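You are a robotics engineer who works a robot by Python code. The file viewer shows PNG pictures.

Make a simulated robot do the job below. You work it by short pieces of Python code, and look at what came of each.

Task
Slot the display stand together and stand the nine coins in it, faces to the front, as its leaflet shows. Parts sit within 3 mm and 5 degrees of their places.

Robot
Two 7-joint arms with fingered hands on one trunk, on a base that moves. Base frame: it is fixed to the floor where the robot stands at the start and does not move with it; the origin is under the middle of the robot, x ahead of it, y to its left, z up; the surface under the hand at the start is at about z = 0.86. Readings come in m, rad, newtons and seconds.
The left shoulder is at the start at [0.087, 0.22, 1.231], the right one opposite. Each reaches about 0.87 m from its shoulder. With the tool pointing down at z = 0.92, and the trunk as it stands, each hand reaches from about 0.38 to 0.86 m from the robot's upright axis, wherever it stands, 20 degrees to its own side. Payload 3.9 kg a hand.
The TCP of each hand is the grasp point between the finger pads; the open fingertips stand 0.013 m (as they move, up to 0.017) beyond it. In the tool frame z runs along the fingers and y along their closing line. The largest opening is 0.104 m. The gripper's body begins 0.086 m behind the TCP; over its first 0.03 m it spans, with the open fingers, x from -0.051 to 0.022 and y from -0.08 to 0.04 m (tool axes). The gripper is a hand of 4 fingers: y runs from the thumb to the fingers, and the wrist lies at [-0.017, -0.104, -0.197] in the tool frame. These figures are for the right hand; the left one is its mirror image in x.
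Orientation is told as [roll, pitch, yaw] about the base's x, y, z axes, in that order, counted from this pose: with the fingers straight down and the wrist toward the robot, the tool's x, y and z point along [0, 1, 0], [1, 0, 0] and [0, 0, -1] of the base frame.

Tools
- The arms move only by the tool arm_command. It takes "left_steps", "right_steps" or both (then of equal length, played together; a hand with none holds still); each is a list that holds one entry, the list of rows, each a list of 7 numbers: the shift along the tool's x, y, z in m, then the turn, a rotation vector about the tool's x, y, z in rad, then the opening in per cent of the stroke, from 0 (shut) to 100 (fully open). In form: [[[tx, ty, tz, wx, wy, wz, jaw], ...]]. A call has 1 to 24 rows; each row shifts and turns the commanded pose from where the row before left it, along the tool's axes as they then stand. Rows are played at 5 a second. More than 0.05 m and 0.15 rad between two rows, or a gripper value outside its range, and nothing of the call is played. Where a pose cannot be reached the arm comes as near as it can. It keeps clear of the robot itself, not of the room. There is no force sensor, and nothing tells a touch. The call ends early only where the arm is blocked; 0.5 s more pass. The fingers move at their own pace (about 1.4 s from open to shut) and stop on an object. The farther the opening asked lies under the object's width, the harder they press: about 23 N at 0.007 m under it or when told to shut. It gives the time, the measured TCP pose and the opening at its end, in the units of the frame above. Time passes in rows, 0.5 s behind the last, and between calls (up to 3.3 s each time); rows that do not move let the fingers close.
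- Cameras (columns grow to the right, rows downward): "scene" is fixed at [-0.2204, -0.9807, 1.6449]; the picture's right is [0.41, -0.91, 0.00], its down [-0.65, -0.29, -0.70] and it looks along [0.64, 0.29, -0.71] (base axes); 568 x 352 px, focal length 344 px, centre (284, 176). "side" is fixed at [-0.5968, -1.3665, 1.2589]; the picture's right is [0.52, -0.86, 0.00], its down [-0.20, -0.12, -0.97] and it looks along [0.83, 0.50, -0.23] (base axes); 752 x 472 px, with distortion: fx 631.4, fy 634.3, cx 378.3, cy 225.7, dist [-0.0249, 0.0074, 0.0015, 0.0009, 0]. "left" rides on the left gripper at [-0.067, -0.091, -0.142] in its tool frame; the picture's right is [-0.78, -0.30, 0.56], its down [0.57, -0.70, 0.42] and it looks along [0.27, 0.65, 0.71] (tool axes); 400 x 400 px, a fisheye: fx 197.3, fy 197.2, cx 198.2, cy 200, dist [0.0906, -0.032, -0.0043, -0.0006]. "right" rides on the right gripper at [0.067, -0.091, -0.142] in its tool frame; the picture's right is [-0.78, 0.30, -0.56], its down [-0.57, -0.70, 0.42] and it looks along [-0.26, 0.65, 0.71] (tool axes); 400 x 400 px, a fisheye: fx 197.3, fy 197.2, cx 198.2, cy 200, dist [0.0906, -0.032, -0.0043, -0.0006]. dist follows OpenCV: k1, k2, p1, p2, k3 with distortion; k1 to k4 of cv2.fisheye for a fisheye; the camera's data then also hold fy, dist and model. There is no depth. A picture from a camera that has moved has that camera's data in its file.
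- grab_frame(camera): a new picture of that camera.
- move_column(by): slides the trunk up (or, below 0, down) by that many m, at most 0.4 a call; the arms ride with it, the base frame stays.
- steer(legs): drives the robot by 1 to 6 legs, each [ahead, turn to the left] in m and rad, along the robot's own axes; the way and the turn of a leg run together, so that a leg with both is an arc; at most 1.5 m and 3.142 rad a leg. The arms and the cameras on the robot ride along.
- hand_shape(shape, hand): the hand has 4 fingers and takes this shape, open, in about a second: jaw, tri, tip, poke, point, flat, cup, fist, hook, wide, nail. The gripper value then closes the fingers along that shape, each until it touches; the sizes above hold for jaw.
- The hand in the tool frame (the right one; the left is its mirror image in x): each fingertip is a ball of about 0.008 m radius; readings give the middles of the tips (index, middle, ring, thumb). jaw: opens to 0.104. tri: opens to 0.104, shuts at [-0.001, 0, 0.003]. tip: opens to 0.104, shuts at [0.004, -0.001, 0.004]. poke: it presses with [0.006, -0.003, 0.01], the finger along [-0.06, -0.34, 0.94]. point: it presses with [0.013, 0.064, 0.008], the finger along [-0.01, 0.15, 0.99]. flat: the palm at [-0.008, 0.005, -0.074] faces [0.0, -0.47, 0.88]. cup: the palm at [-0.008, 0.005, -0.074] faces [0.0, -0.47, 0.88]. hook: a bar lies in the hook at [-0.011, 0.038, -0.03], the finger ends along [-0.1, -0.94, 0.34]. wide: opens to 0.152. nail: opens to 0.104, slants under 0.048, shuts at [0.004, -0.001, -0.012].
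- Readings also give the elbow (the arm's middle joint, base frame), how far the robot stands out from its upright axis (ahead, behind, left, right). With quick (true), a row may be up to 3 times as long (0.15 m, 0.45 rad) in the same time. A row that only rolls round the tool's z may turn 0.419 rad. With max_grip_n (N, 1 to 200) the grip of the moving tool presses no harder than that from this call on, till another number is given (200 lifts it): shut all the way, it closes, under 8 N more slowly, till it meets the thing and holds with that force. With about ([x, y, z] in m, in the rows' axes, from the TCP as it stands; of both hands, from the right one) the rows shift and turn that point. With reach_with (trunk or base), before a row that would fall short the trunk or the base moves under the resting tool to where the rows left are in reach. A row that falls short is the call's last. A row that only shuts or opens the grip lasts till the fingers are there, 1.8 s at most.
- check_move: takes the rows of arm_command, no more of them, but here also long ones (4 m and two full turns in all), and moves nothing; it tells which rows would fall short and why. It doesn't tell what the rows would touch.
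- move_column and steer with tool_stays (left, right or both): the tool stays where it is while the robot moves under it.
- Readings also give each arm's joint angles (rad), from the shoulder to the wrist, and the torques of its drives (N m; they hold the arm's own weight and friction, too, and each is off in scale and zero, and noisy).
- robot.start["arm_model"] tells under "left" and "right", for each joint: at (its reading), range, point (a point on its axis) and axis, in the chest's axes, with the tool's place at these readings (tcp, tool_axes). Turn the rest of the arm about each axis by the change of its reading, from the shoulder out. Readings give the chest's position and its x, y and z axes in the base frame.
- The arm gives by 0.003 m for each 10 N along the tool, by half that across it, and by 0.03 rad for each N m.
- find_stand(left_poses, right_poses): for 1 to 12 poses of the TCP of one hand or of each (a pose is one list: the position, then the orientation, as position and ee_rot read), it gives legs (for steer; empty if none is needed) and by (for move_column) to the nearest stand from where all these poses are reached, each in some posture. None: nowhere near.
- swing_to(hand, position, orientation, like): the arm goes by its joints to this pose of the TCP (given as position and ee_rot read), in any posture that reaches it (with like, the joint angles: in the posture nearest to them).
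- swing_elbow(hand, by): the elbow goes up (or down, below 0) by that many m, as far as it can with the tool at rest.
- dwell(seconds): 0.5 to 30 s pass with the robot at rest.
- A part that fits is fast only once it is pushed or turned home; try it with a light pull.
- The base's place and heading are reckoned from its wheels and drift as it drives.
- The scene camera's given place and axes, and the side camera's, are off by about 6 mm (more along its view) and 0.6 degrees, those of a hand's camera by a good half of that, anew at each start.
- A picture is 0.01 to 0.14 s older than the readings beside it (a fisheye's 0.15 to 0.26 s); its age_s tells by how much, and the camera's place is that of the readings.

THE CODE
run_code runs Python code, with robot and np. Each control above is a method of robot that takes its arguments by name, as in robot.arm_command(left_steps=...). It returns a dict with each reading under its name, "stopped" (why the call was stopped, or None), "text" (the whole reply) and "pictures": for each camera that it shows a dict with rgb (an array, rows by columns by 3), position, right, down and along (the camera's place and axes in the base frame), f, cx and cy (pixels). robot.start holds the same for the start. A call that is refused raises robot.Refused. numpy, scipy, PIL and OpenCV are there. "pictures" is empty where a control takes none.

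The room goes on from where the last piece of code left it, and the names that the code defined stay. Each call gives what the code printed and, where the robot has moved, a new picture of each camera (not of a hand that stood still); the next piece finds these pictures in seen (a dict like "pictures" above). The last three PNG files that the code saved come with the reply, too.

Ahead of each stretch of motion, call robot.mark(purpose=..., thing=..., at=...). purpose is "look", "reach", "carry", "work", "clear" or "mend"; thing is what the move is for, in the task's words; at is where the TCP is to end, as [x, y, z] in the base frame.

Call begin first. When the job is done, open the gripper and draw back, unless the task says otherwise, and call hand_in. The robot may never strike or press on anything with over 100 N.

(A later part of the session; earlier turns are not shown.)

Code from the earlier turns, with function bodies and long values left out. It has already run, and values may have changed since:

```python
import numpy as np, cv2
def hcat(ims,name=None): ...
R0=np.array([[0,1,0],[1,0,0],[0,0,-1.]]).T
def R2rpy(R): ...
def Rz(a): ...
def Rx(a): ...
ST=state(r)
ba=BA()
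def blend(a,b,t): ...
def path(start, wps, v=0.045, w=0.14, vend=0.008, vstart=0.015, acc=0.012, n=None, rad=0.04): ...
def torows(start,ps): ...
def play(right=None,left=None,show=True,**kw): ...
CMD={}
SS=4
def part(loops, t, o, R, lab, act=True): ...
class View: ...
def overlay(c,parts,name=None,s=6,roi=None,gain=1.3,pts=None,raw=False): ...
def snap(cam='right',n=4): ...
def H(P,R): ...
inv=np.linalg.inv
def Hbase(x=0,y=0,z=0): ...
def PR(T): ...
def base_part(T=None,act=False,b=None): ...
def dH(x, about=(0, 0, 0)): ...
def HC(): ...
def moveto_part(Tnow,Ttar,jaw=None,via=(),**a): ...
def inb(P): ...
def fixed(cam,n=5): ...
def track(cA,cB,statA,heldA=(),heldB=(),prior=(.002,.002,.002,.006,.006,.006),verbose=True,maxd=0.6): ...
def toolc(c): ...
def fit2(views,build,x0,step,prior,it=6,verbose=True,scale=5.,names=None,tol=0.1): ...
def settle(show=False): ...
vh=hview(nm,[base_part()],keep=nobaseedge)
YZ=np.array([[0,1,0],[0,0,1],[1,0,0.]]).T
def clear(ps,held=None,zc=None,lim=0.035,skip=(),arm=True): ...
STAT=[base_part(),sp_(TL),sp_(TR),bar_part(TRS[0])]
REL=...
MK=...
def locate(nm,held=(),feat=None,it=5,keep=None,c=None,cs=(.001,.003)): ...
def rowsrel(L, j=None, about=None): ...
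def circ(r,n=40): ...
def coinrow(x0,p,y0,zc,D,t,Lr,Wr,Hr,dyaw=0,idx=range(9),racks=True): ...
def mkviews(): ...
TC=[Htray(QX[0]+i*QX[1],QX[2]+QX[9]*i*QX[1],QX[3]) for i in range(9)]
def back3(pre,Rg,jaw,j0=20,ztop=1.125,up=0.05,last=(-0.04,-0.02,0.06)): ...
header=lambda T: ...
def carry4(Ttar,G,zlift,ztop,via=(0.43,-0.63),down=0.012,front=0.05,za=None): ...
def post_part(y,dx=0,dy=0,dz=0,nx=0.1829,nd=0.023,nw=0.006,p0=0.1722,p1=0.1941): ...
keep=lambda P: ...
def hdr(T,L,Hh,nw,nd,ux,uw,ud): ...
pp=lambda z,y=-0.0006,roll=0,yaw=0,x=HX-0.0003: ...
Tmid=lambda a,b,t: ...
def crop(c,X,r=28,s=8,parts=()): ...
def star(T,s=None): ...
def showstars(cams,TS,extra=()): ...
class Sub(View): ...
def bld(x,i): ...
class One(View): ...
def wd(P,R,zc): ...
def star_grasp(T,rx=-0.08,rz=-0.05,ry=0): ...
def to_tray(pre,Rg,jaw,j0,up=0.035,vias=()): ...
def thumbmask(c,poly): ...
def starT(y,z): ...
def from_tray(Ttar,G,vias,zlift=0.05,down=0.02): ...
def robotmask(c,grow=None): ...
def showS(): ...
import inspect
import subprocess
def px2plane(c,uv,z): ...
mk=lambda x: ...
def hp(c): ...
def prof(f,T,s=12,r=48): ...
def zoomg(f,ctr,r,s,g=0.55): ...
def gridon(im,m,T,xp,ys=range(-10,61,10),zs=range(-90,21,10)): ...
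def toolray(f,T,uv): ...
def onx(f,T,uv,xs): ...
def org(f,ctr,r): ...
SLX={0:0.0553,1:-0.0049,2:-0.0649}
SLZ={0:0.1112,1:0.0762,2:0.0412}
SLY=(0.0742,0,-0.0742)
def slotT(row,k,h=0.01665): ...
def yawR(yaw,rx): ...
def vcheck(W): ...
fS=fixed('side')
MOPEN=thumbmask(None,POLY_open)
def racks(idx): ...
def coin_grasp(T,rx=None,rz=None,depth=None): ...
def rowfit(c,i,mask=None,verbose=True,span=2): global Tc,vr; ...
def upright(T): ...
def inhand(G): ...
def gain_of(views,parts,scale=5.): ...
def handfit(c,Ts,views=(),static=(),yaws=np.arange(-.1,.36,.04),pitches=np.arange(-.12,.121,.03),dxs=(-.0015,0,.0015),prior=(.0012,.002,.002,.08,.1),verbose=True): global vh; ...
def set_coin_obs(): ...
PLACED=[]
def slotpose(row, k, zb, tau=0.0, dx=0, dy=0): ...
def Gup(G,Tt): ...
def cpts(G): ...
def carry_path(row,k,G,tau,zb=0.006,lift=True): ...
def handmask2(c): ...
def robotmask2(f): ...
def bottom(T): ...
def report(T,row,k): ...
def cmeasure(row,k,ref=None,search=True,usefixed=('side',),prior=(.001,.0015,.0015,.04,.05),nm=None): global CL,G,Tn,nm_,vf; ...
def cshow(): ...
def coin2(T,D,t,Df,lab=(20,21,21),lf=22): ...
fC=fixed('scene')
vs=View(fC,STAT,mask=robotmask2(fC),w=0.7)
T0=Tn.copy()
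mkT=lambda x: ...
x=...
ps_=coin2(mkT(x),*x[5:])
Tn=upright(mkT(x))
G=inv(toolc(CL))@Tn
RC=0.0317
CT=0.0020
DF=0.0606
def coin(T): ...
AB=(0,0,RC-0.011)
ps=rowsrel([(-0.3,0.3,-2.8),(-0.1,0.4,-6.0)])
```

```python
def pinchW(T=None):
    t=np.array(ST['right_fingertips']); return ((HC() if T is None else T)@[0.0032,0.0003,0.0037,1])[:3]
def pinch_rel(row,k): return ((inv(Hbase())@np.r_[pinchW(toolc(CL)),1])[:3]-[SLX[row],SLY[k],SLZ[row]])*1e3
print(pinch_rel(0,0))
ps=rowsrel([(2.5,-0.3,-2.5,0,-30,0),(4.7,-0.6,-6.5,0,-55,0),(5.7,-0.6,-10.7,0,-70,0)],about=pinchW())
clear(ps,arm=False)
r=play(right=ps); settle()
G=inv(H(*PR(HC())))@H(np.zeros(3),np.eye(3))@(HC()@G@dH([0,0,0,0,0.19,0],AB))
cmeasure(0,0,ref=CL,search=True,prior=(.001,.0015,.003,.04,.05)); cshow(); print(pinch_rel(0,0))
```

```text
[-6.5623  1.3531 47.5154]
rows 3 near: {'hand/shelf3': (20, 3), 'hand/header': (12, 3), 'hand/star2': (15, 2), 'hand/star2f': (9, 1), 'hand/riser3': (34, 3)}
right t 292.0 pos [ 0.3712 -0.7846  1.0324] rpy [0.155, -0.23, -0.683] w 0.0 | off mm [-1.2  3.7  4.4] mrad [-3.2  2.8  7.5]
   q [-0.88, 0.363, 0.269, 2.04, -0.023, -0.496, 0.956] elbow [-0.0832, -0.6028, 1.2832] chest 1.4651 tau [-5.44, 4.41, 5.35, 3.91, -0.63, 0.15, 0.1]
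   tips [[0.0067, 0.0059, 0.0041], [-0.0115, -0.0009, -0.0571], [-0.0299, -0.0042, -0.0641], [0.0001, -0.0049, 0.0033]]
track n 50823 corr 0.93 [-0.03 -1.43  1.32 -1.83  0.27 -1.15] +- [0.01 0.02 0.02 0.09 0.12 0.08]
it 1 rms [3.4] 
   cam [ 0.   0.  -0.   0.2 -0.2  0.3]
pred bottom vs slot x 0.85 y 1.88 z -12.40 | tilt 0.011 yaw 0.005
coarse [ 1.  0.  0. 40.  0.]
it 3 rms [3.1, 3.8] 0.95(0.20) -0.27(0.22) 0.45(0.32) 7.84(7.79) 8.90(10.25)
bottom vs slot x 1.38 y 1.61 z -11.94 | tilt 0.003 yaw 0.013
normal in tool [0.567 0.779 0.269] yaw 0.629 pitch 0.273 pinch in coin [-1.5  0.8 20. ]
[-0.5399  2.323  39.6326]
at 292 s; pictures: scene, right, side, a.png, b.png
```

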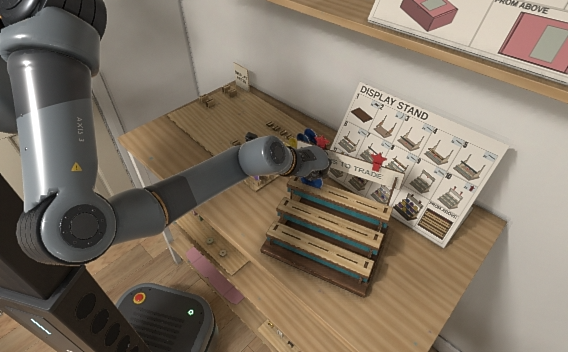

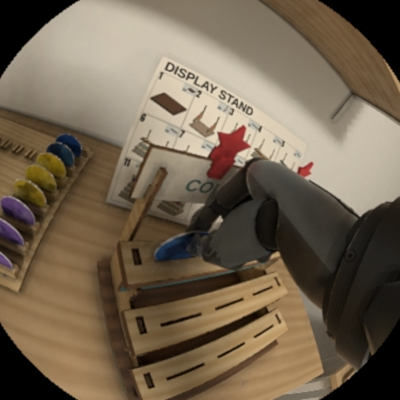

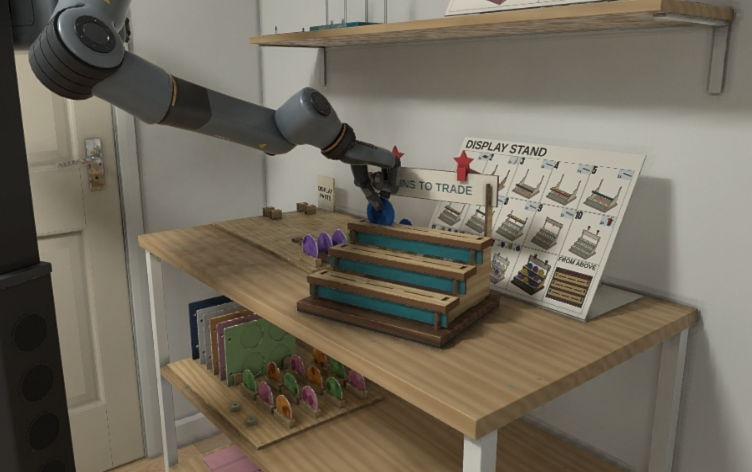

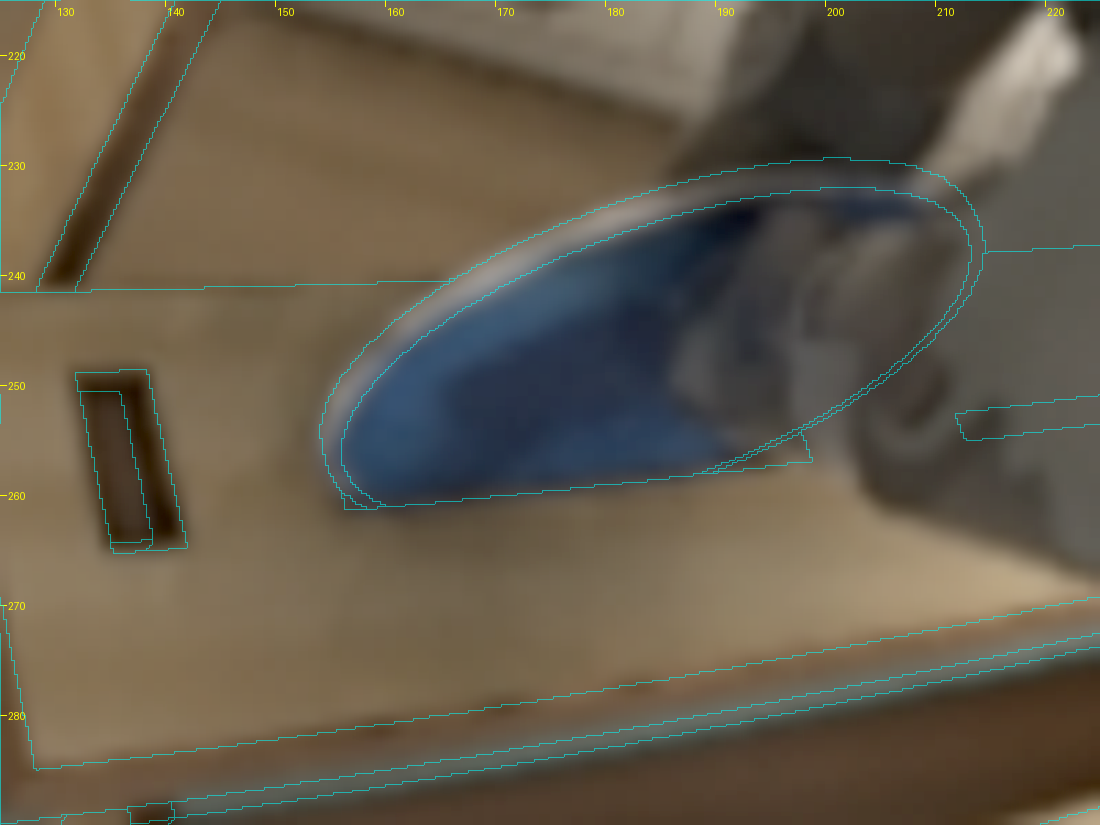

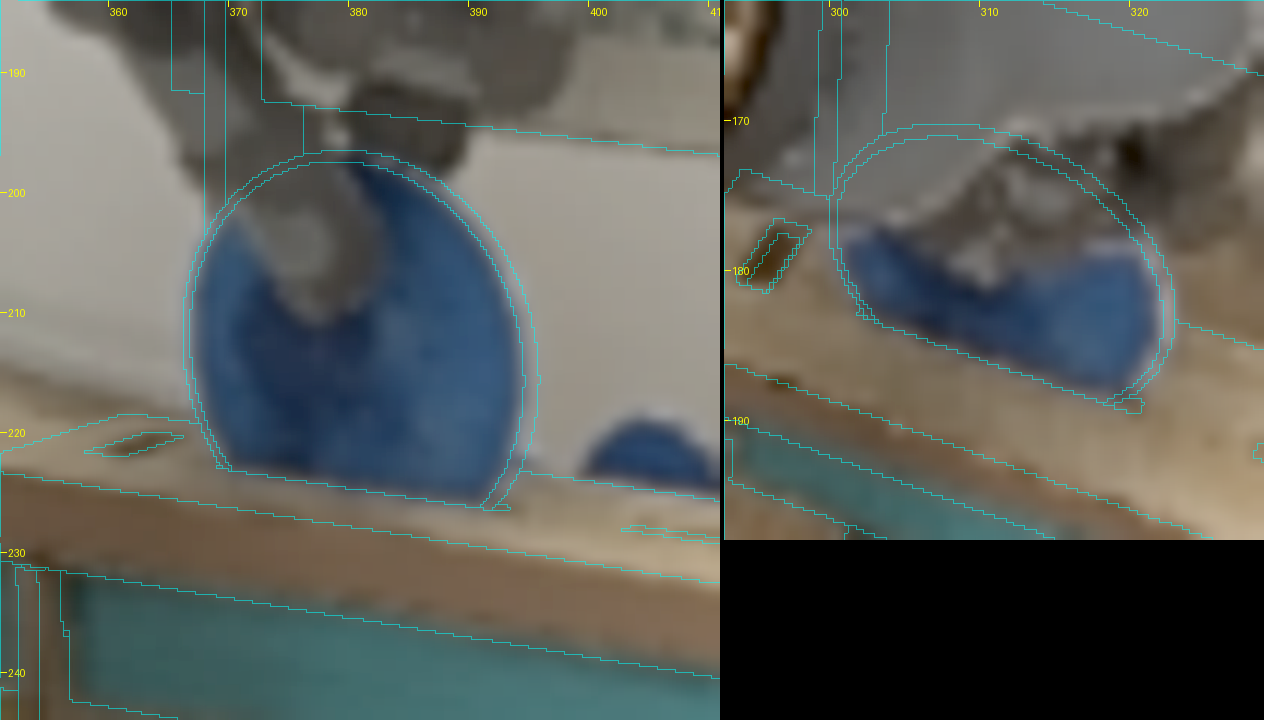

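```python
ps=rowsrel([(0,-2.0,0.2)])
r=play(right=ps); settle()
cmeasure(0,0,ref=CL,search=False,prior=(.001,.0015,.002,.03,.03)); cshow(); print(pinch_rel(0,0))
```

```text
right t 293.0 pos [ 0.3713 -0.7863  1.0321] rpy [0.157, -0.23, -0.683] w 0.0 | off mm [-1.   4.   3.9] mrad [-1.7  1.6  8. ]
   q [-0.881, 0.368, 0.272, 2.037, -0.014, -0.49, 0.956] elbow [-0.0841, -0.6083, 1.2802] chest 1.465 tau [-5.96, 5.33, 6.0, 3.6, -0.6, 0.27, 0.06]
   tips [[0.0067, 0.0059, 0.0041], [-0.0115, -0.0009, -0.0571], [-0.0299, -0.0042, -0.0641], [0.0, -0.005, 0.0017]]
track n 53509 corr 0.92 [-0.63 -1.3  -0.36 -2.49  2.79 -1.86] +- [0.02 0.02 0.02 0.09 0.15 0.1 ]
it 5 rms [3.6] 
   cam [-0.8 -0.3 -0.1 -2.2 -1.5 -5.6]
pred bottom vs slot x 1.21 y 1.06 z -12.34 | tilt -0.002 yaw 0.015
coarse [0. 0. 0. 0. 0.]
it 4 rms [2.9, 3.8] 0.05(0.21) -0.61(0.20) 0.45(0.35) -36.92(6.47) 5.19(8.36)
bottom vs slot x 3.20 y 0.49 z -11.86 | tilt 0.035 yaw 0.020
normal in tool [0.576 0.783 0.234] yaw 0.634 pitch 0.236 pinch in coin [-1.8  1.5 20.3]
[-0.4604  1.8306 39.2413]
at 294 s; pictures: scene, side, a.png, b.png
```

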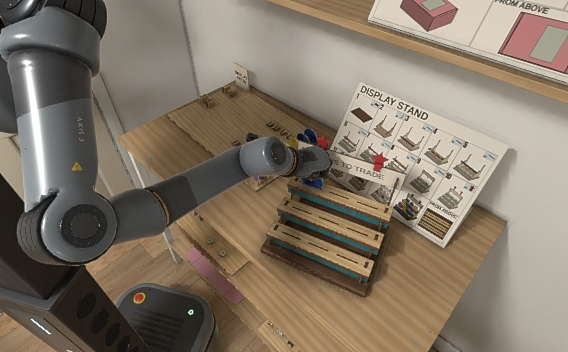

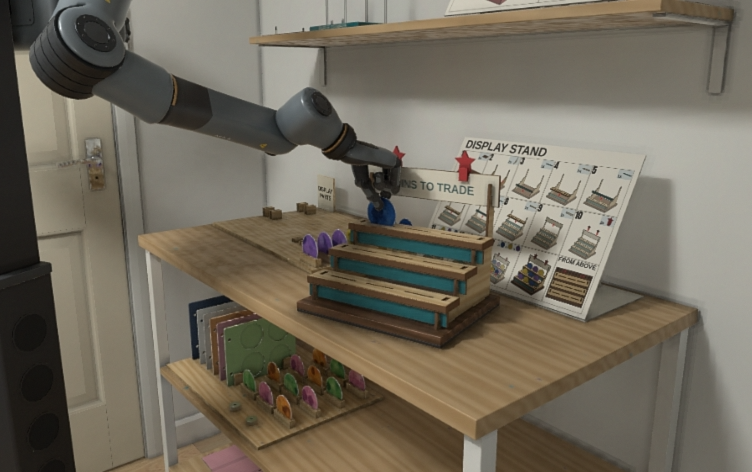

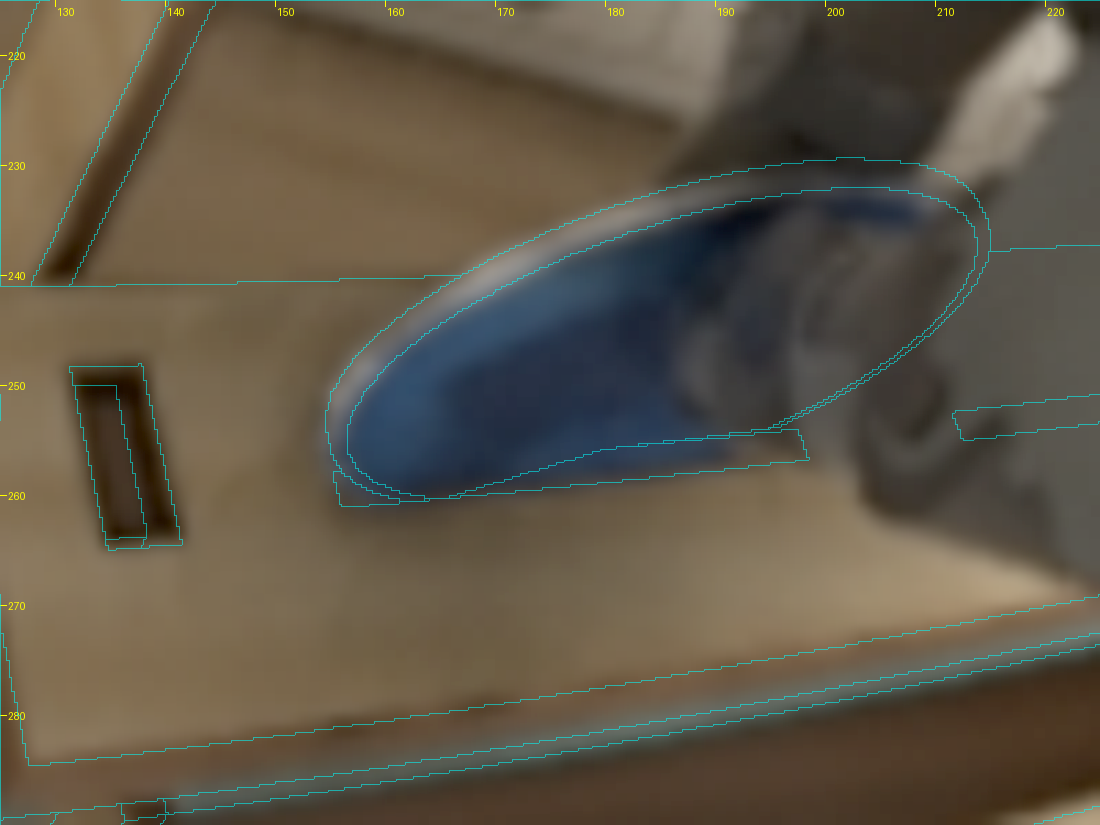

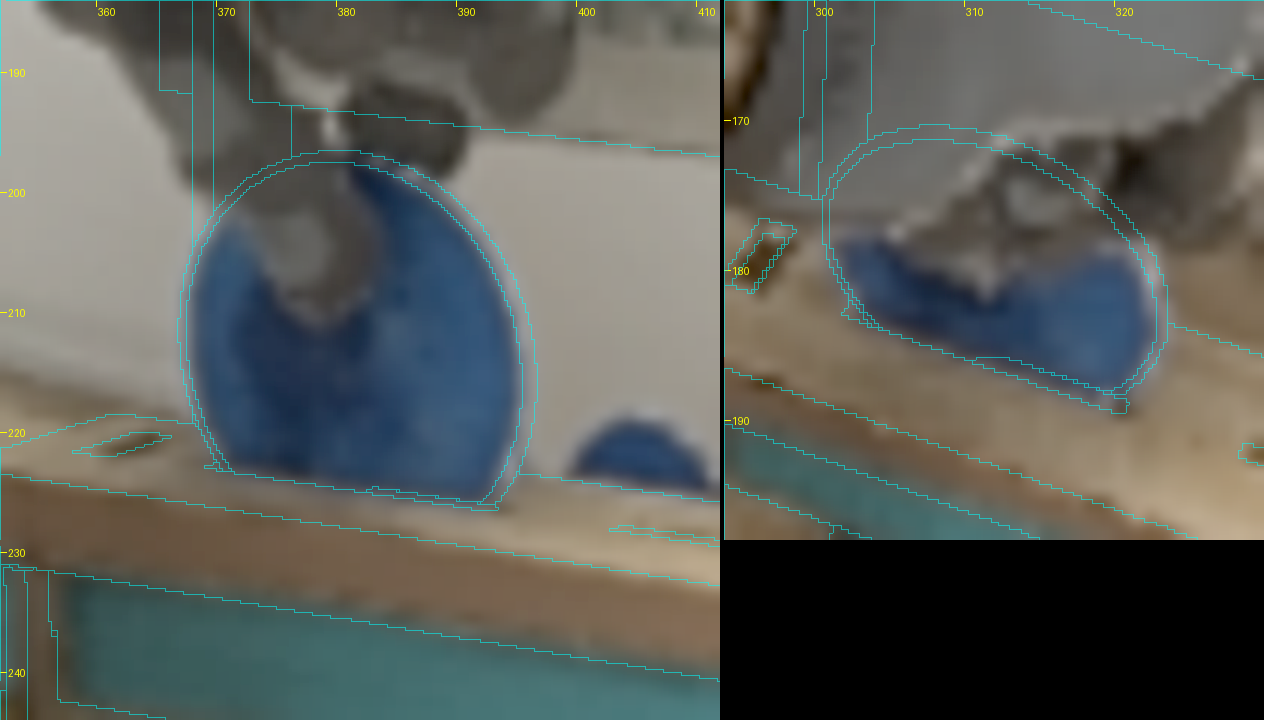

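```python
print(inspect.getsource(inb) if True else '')
def movedparts(views,sel,par=(1,),prior=0.003):
    out={}
    for n in sel:
        k,T=REL[n]; oth=[base_part()]+[p for m,(k2,T2_) in enumerate(REL) if m!=n for p in MK[k2](Hbase()@T2_)]+[p for T_ in EXTRA for p in coin(T_)]
        V=[View(f,oth,mask=m,w=w) for f,m,w in views]
        def b(x):
            d=np.zeros(6); d[list(par)]=x; return [dict(p,act=True) for p in MK[k](Hbase()@T@dH(d,(0,0,0)))]
        x,sd=fit2(V,b,np.zeros(len(par)),[.0004 if p<3 else .003 for p in par],[prior if p<3 else .03 for p in par],it=6,verbose=False)
        print(n,k,np.round(T[:3,3]*1e3,1),'moved',np.round(x*1e3,2),'+-',np.round(np.array(sd)[:len(par)]*1e3,2)); out[n]=x
    return out
EXTRA=[Tn]; fS=fixed('side'); fC=fixed('scene')
VW=[(fS,robotmask(fS),1),(fC,robotmask(fC),0.6)]
movedparts(VW,[1],par=(3,)); movedparts(VW,[3,5,7,8,9],par=(1,))
overlay(fS,STAT,'a.png',s=6,roi=(290,135,520,350))
```

```text
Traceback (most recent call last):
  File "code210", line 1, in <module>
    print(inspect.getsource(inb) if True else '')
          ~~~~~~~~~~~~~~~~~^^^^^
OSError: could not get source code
at 294 s; pictures: none, as the robot has not moved
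```

```python
def movedparts(views,sel,par=(1,),prior=0.003):
    out={}
    for n in sel:
        k,T=REL[n]; oth=[base_part()]+[p for m,(k2,T2_) in enumerate(REL) if m!=n for p in MK[k2](Hbase()@T2_)]+[p for T_ in EXTRA for p in coin(T_)]
        V=[View(f,oth,mask=m,w=w) for f,m,w in views]
        def b(x):
            d=np.zeros(6); d[list(par)]=x; return [dict(p,act=True) for p in MK[k](Hbase()@T@dH(d,(0,0,0)))]
        x,sd=fit2(V,b,np.zeros(len(par)),[.0004 if p<3 else .003 for p in par],[prior if p<3 else .03 for p in par],it=6,verbose=False)
        print(n,k,np.round(T[:3,3]*1e3,1),'moved',np.round(x*1e3,2),'+-',np.round(np.array(sd)[:len(par)]*1e3,2)); out[n]=x
    return out
EXTRA=[Tn]; fS=fixed('side'); fC=fixed('scene')
VW=[(fS,robotmask(fS),1),(fC,robotmask(fC),0.6)]
movedparts(VW,[1],par=(3,)); movedparts(VW,[3,5,7,8,9],par=(1,))
overlay(fS,STAT,'a.png',s=6,roi=(290,135,520,350))
```

```text
1 side [ -89.4 -120.2    0. ] moved [-0.03] +- [1.01]
3 shelf [-60.   -0.2  27.2] moved [-0.84] +- [0.1]
5 shelf [ 0.  -0.1 62.2] moved [-1.51] +- [0.12]
7 shelf [60.2  0.  97.2] moved [-1.9] +- [0.16]
8 header [ 93.3   0.  161. ] moved [-0.31] +- [0.18]
9 star [ 93.7 -70.  199.6] moved [-2.76] +- [0.14]
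at 294 s; pictures: a.png
```

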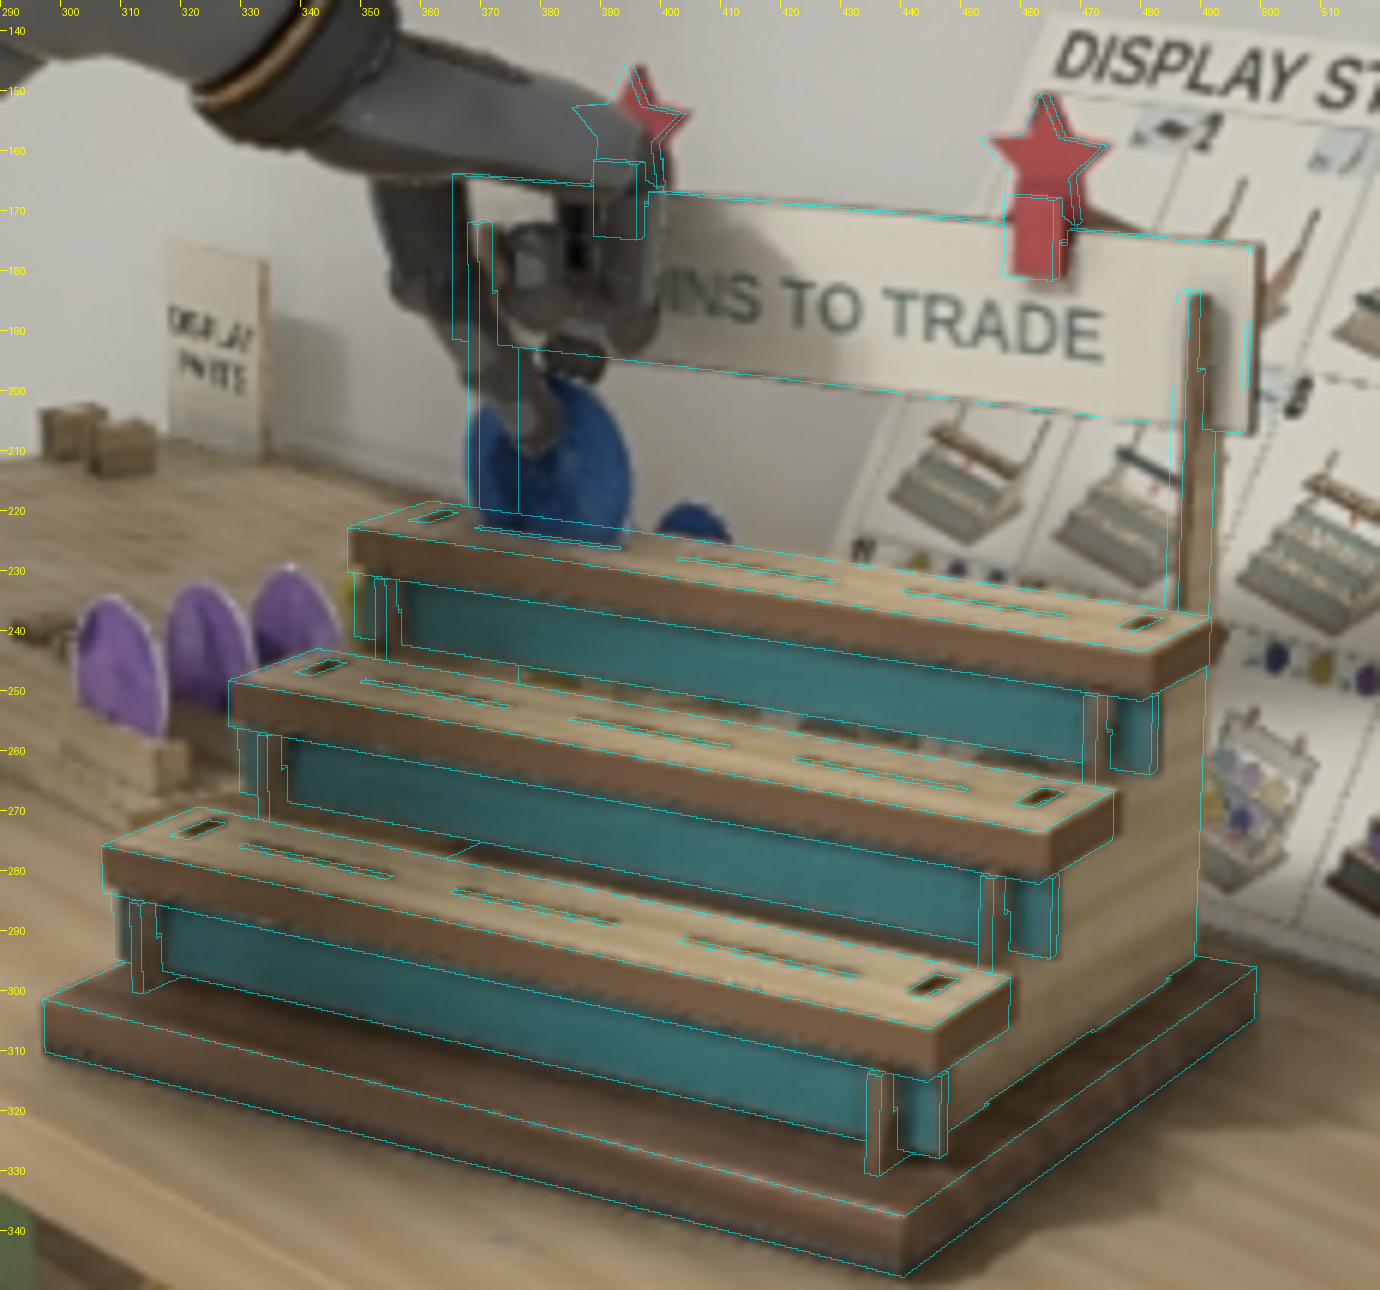

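```python
robot.mark(purpose='mend',thing='blue coin',at=list(map(float,rowsrel([(0,2.0,1.0)])[0][0])))
ps=rowsrel([(0,2.0,0.2),(0,1.8,1.8)])
r=play(right=ps); settle()
cmeasure(0,0,ref=None,search=False,prior=(.001,.0015,.002,.01,.02)); print(pinch_rel(0,0))
EXTRA=[Tn]; fS=fixed('side'); fC=fixed('scene')
VW=[(fS,robotmask(fS),1),(fC,robotmask(fC),0.6)]
movedparts(VW,[3,5,7,9],par=(1,))
overlay(fS,STAT,'c.png',s=6,roi=(290,135,520,350)); cshow()
```

```text
right t 294.1 pos [ 0.3714 -0.7844  1.0329] rpy [0.155, -0.229, -0.685] w 0.0 | off mm [-1.   4.1  2.9] mrad [-2.6  3.6  5.5]
   q [-0.883, 0.365, 0.272, 2.044, -0.017, -0.497, 0.956] elbow [-0.0827, -0.6059, 1.2842] chest 1.4656 tau [-5.4, 5.61, 6.65, 4.62, -0.78, 0.39, 0.13]
   tips [[0.0067, 0.0059, 0.0041], [-0.0115, -0.0009, -0.0571], [-0.0299, -0.0042, -0.0641], [0.0, -0.005, 0.0017]]
it 5 rms [3.5] 
   cam [-1.9 -1.3 -0.4 -2.9 -0.8 -0.4]
pred bottom vs slot x 2.19 y 0.73 z -11.24 | tilt 0.038 yaw 0.018
coarse [0. 0. 0. 0. 0.]
it 6 rms [3.1, 3.9] -0.36(0.21) 0.33(0.21) -0.68(0.37) -3.64(6.55) -8.69(8.72)
bottom vs slot x 2.04 y 1.05 z -11.92 | tilt 0.041 yaw 0.009
normal in tool [0.569 0.789 0.23 ] yaw 0.625 pitch 0.232 pinch in coin [-1.5  1.  21. ]
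[-1.5835  2.002  39.858 ]
3 shelf [-60.   -0.2  27.2] moved [-0.48] +- [0.1]
5 shelf [ 0.  -0.1 62.2] moved [-0.65] +- [0.11]
7 shelf [60.2  0.  97.2] moved [-0.74] +- [0.15]
9 star [ 93.7 -70.  199.6] moved [-0.26] +- [0.1]
at 295 s; pictures: scene, side, c.png, a.png, b.png
```

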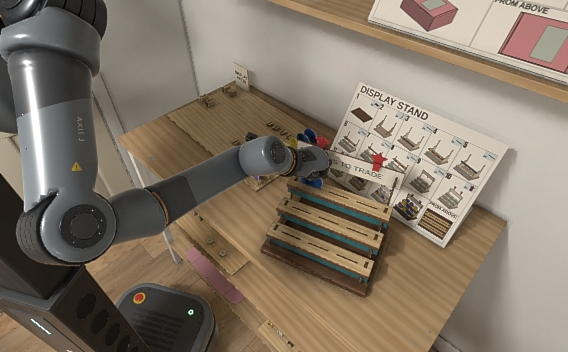

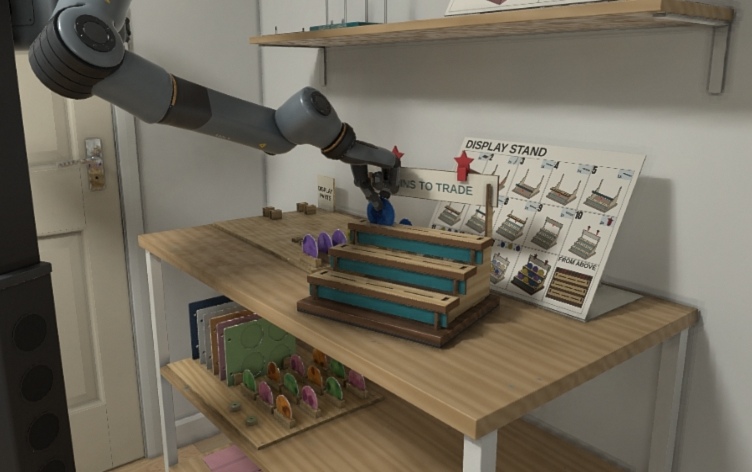

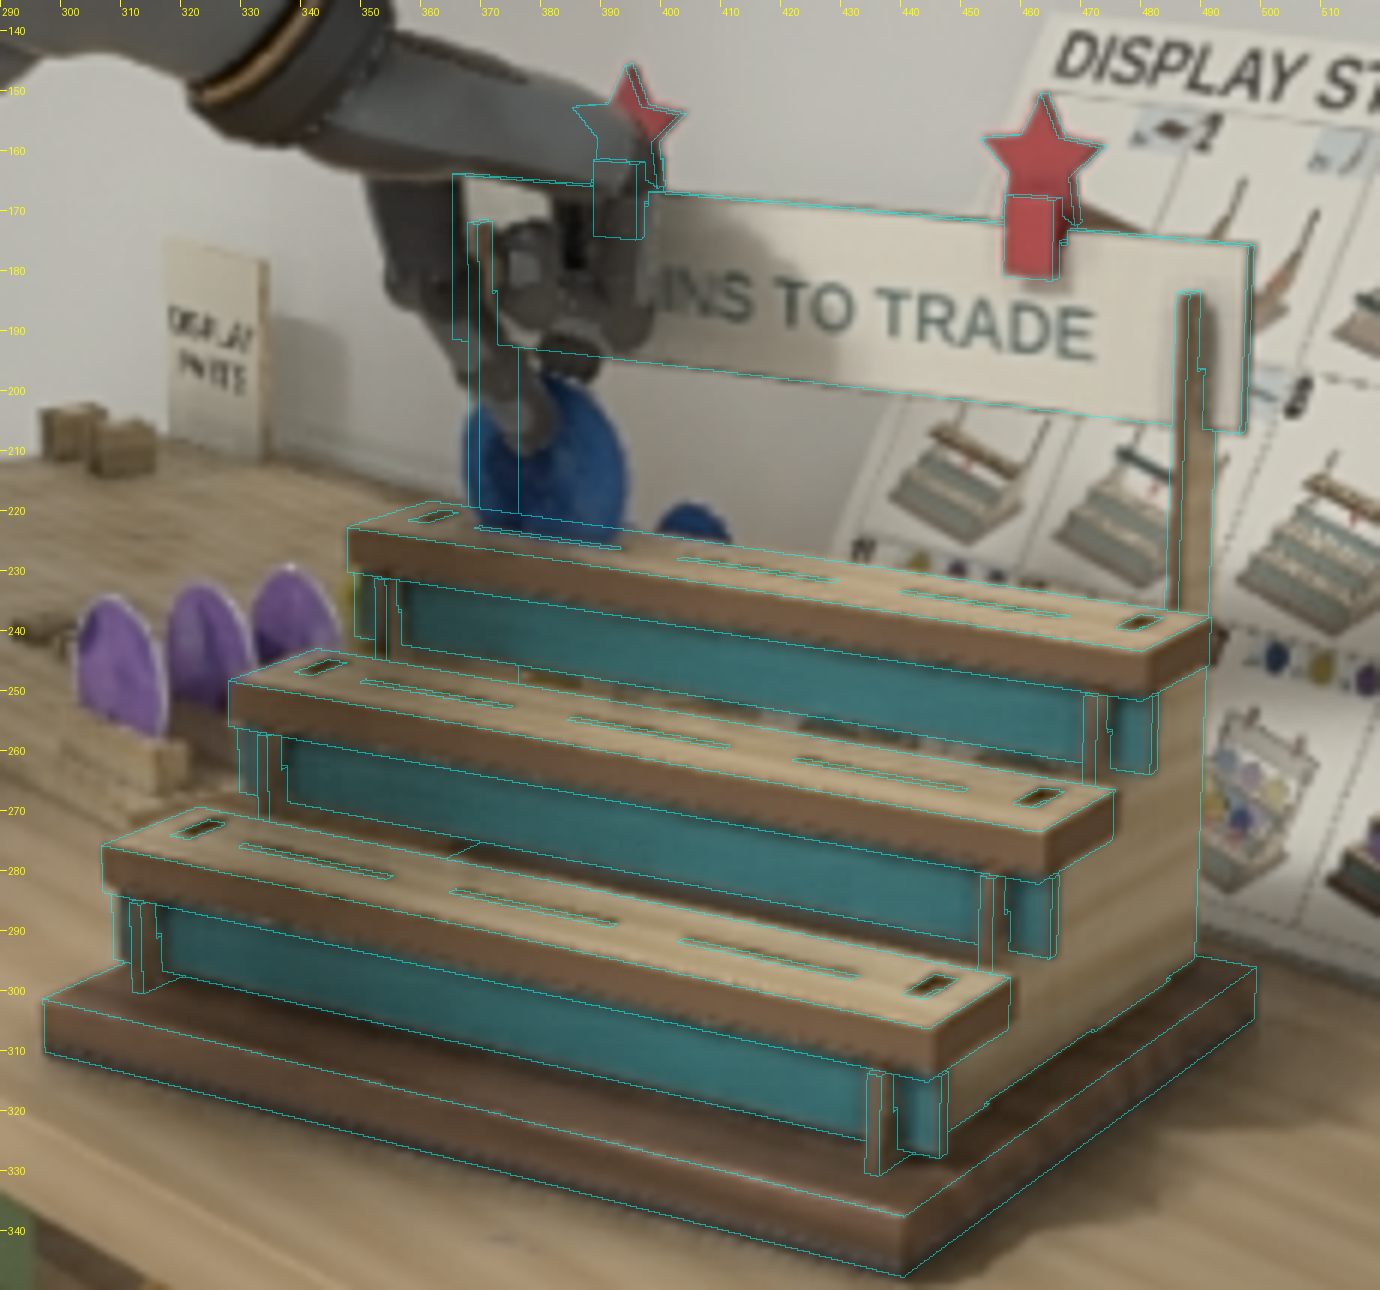

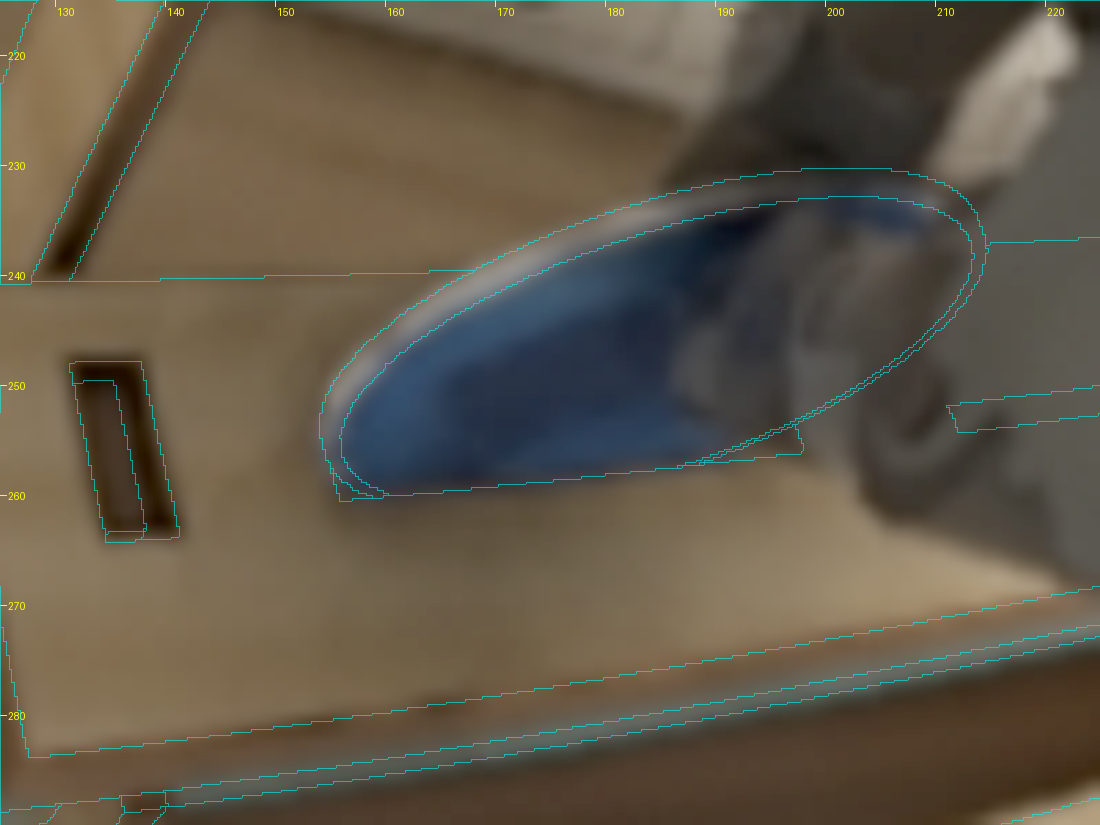

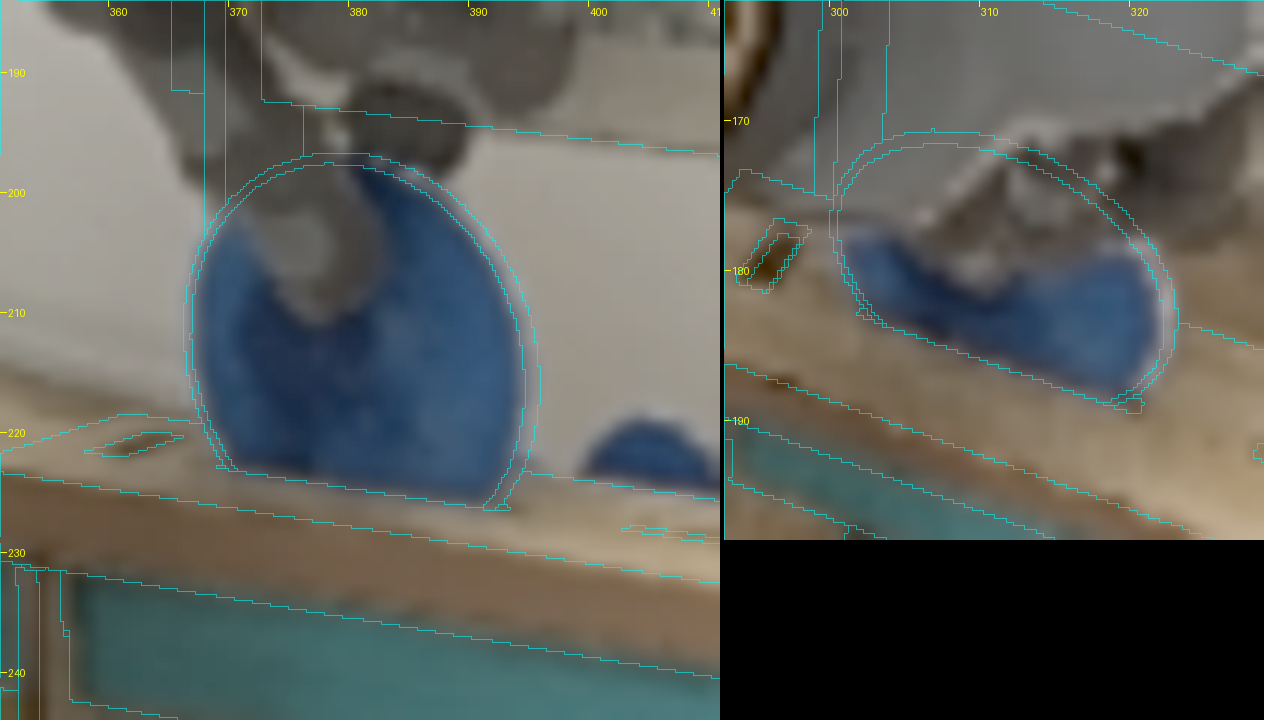

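```python
PLACED.append((0,0)); set_coin_obs()
SINK=0.012
def slotT(row,k,h=None): return Hbase(SLX[row],SLY[k],SLZ[row]+RC-SINK)
set_coin_obs()
TCOIN={}; TCOIN[(0,0)]=Hbase(SLX[0]+0.0005,SLY[0]+0.001,SLZ[0]+RC-SINK)
PINCH=np.array([0.0033,-0.0003,0.0036]); RZ=0.55; RX=-0.075; DEPTH=0.0105
def coin_grasp(T,rx=None,rz=None,depth=None):
    R=T[:3,:3]@R0@Rx(RX if rx is None else rx)@Rz(RZ if rz is None else rz); return (T@[0,0,RC-(depth or DEPTH),1])[:3]-R@PINCH,R
OFFC=np.array([-0.0028,0.0020,0.0005])
def fetch_path(row,i,start,j=11):
    # from the released coin in the stand to the hover over coin i of the rack
    P0,R0_,_=start; Pg,Rg=coin_grasp(TC[i]); pre=Pg-TC[i][:3,:3]@OFFC+[0,0,0.032]; B=Hbase()[:3,:3]
    zt=P0[2]+0.036; xf={0:0.345,1:0.30,2:0.245}[row]; yw=lambda a:Rz(a)@R0_
    W=[(P0+B@[-0.001,0,0.034],R0_,j,0.02,0.012)]
    if P0[1]<-0.80: W.append((np.array([P0[0]-0.010,-0.76,zt]),yw(0.1),j,None,0.04))
    W.append((np.array([xf,-0.675,zt-0.014]),blend((P0,yw(0.38 if row==0 else 0.2),0),(pre,Rz(0.55)@Rg,0),0.4)[1],j,None,0.05))
    if pre[0]>0.48: W.append((np.array([0.43 if row==0 else 0.40,-0.612 if row==0 else -0.60,max(zt-0.055,0.985)]),Rz(0.42)@Rg,j,None,0.05))
    W+=[(pre+TC[i][:3,:3]@[-0.012,0,0.012],Rz(0.05)@Rg,j,None,0.02),(pre,Rg,j)]
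    return path(start,W)
rp=rowsrel([(1.4,-0.2,0.6)]); P1,R1,_=rp[-1]; rp+=[(P1,R1,5),(P1,R1,11)]
ps=fetch_path(0,2,rp[-1])
for p in ps: print(np.round(p[0],3),np.round(R2rpy(p[1]),2),round(wd(p[0],p[1],1.4656),3))
C0=CMD['right']; CMD['right']=ps[1]; clear(ps[2:]); CMD['right']=C0
print(len(rp+ps),robot.check_move(right_steps=[torows(CMD['right'],rp+ps)])['text'][:300])
```

```text
[ 0.373 -0.789  1.049] [ 0.16 -0.23 -0.69] 0.377
[ 0.37  -0.776  1.063] [ 0.15 -0.22 -0.65] 0.36
[ 0.361 -0.742  1.06 ] [ 0.14 -0.2  -0.55] 0.344
[ 0.354 -0.699  1.054] [ 0.12 -0.18 -0.43] 0.327
[ 0.369 -0.66   1.042] [ 0.1  -0.14 -0.41] 0.319
[ 0.401 -0.634  1.026] [ 0.07 -0.1  -0.47] 0.329
[ 0.435 -0.614  1.007] [ 0.04 -0.07 -0.59] 0.354
[ 0.462 -0.607  0.989] [ 0.04 -0.06 -0.72] 0.383
[ 0.481 -0.604  0.975] [ 0.04 -0.06 -0.84] 0.409
[ 0.495 -0.603  0.964] [ 0.04 -0.06 -0.92] 0.43
[ 0.504 -0.606  0.954] [ 0.04 -0.06 -0.96] 0.445
rows 9 near: {'hand/postL': (19, 1), 'hand/header': (18, 1), 'hand/star2': (17, 1), 'hand/star2f': (13, 1), 'hand/coinS00': (11, 1), 'hand/coin1': (24, 9), 'hand/coin2': (10, 9), 'hand/coin1b': (30, 9), 'hand/coin2b': (19, 9), 'hand/coin3': (25, 9), 'hand/coin3b': (32, 9)}
   min wrist-shoulder 0.319 max 0.445
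14 every row is in reach
right fingertips at the last pose, as now bent (base frame): [[0.511, -0.604, 0.951], [0.488, -0.606, 1.011], [0.471, -0.615, 1.018], [0.499, -0.599, 0.952]]
at 295 s; pictures: scene, side
```

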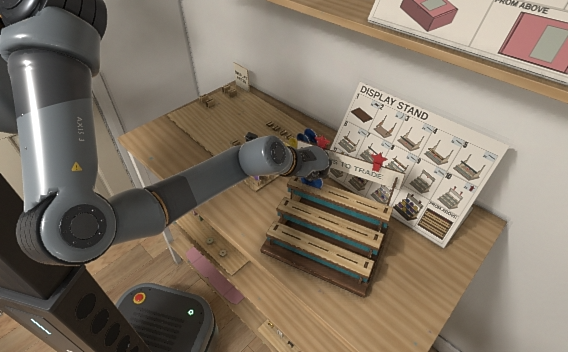

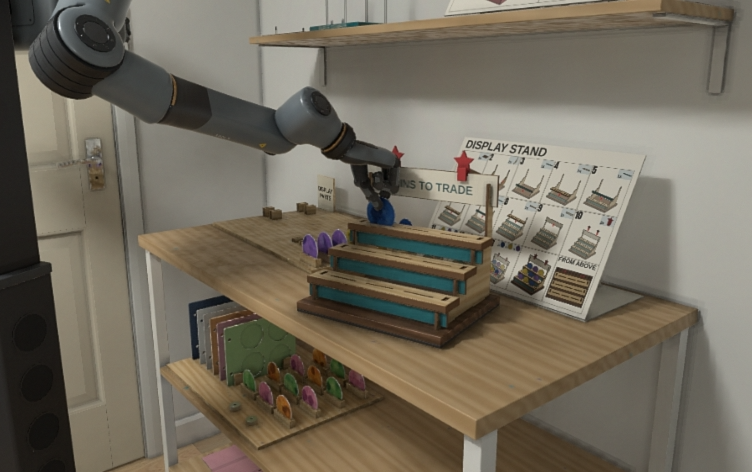

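```python
robot.mark(purpose='clear',thing='blue coin',at=list(map(float,ps[1][0])))
r=play(right=rp); settle()
def standfit(row,k,c=None,mask=None,usefixed=('side','scene'),T0=None,verbose=True,prior=(.0008,.002,.001,.08,.015)):
    # pose of a coin that stands in its slot
    T0=slotT(row,k) if T0 is None else T0; oth=STAT+[p for kk,T_ in TCOIN.items() if kk!=(row,k) for p in coin(T_)]; V=[]
    if c is not None: V.append(View(c,oth,mask=mask))
    for n_ in usefixed: f=fixed(n_); V.append(View(f,oth,mask=robotmask2(f),w=1 if n_=='side' else 0.6))
    mkT=lambda x:T0@dH([x[0],x[1],x[2],0,x[3],x[4]],(0,0,-RC+SINK/2))
    b=max((gain_of(V,coin(mkT([0,0,0,p,0]))),p) for p in np.arange(-.12,.121,.02))
    x,sd=fit2(V,lambda x:coin(mkT(x)),np.array([0,0,0,b[1],0]),[.0004]*3+[.006]*2,prior,it=8,verbose=verbose); T=mkT(x)
    print('coin',row,k,'centre off mm',np.round((inv(slotT(row,k))@T)[:3,3]*1e3,2),end=' '); report(T,row,k); return T
nm=snap(); CL=locate(nm,coin(slotT(0,0)),c=track(CL,ba.cam(nm),STAT,coin(slotT(0,0)),coin(slotT(0,0))))
Tn=standfit(0,0,CL,MOPEN,('side',)); cshow()
```

```text
right t 296.3 pos [ 0.3719 -0.7851  1.0312] rpy [0.155, -0.226, -0.685] w 0.0127 | off mm [-1.9  3.7  0.6] mrad [-0.7  5.9  5.5]
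   q [-0.881, 0.368, 0.271, 2.042, -0.016, -0.503, 0.956] elbow [-0.0818, -0.6051, 1.2862] chest 1.4656 tau [-4.89, 5.64, 7.66, 5.24, -0.95, 0.67, 0.17]
   tips [[0.0079, 0.0121, 0.0044], [-0.0108, -0.0047, -0.0458], [-0.0297, -0.0067, -0.0545], [0.0002, -0.014, 0.0021]]
track n 53124 corr 0.98 [-0.85 -1.8   0.01 -0.61 -0.47 -0.98] +- [0.01 0.01 0.01 0.08 0.1  0.07]
it 3 rms [3.4] 
   cam [-0.1 -0.  -0.1  0.1  1.7 -0.1]
it 4 rms [2.9, 3.8] 1.01(0.38) 1.08(0.21) -0.26(0.24) 10.93(8.35) 0.08(7.89)
coin 0 0 centre off mm [ 1.29  1.08 -0.26] bottom vs slot x 0.94 y 1.08 z -12.26 | tilt -0.011 yaw 0.000
at 297 s; pictures: scene, right, side, a.png, b.png
```

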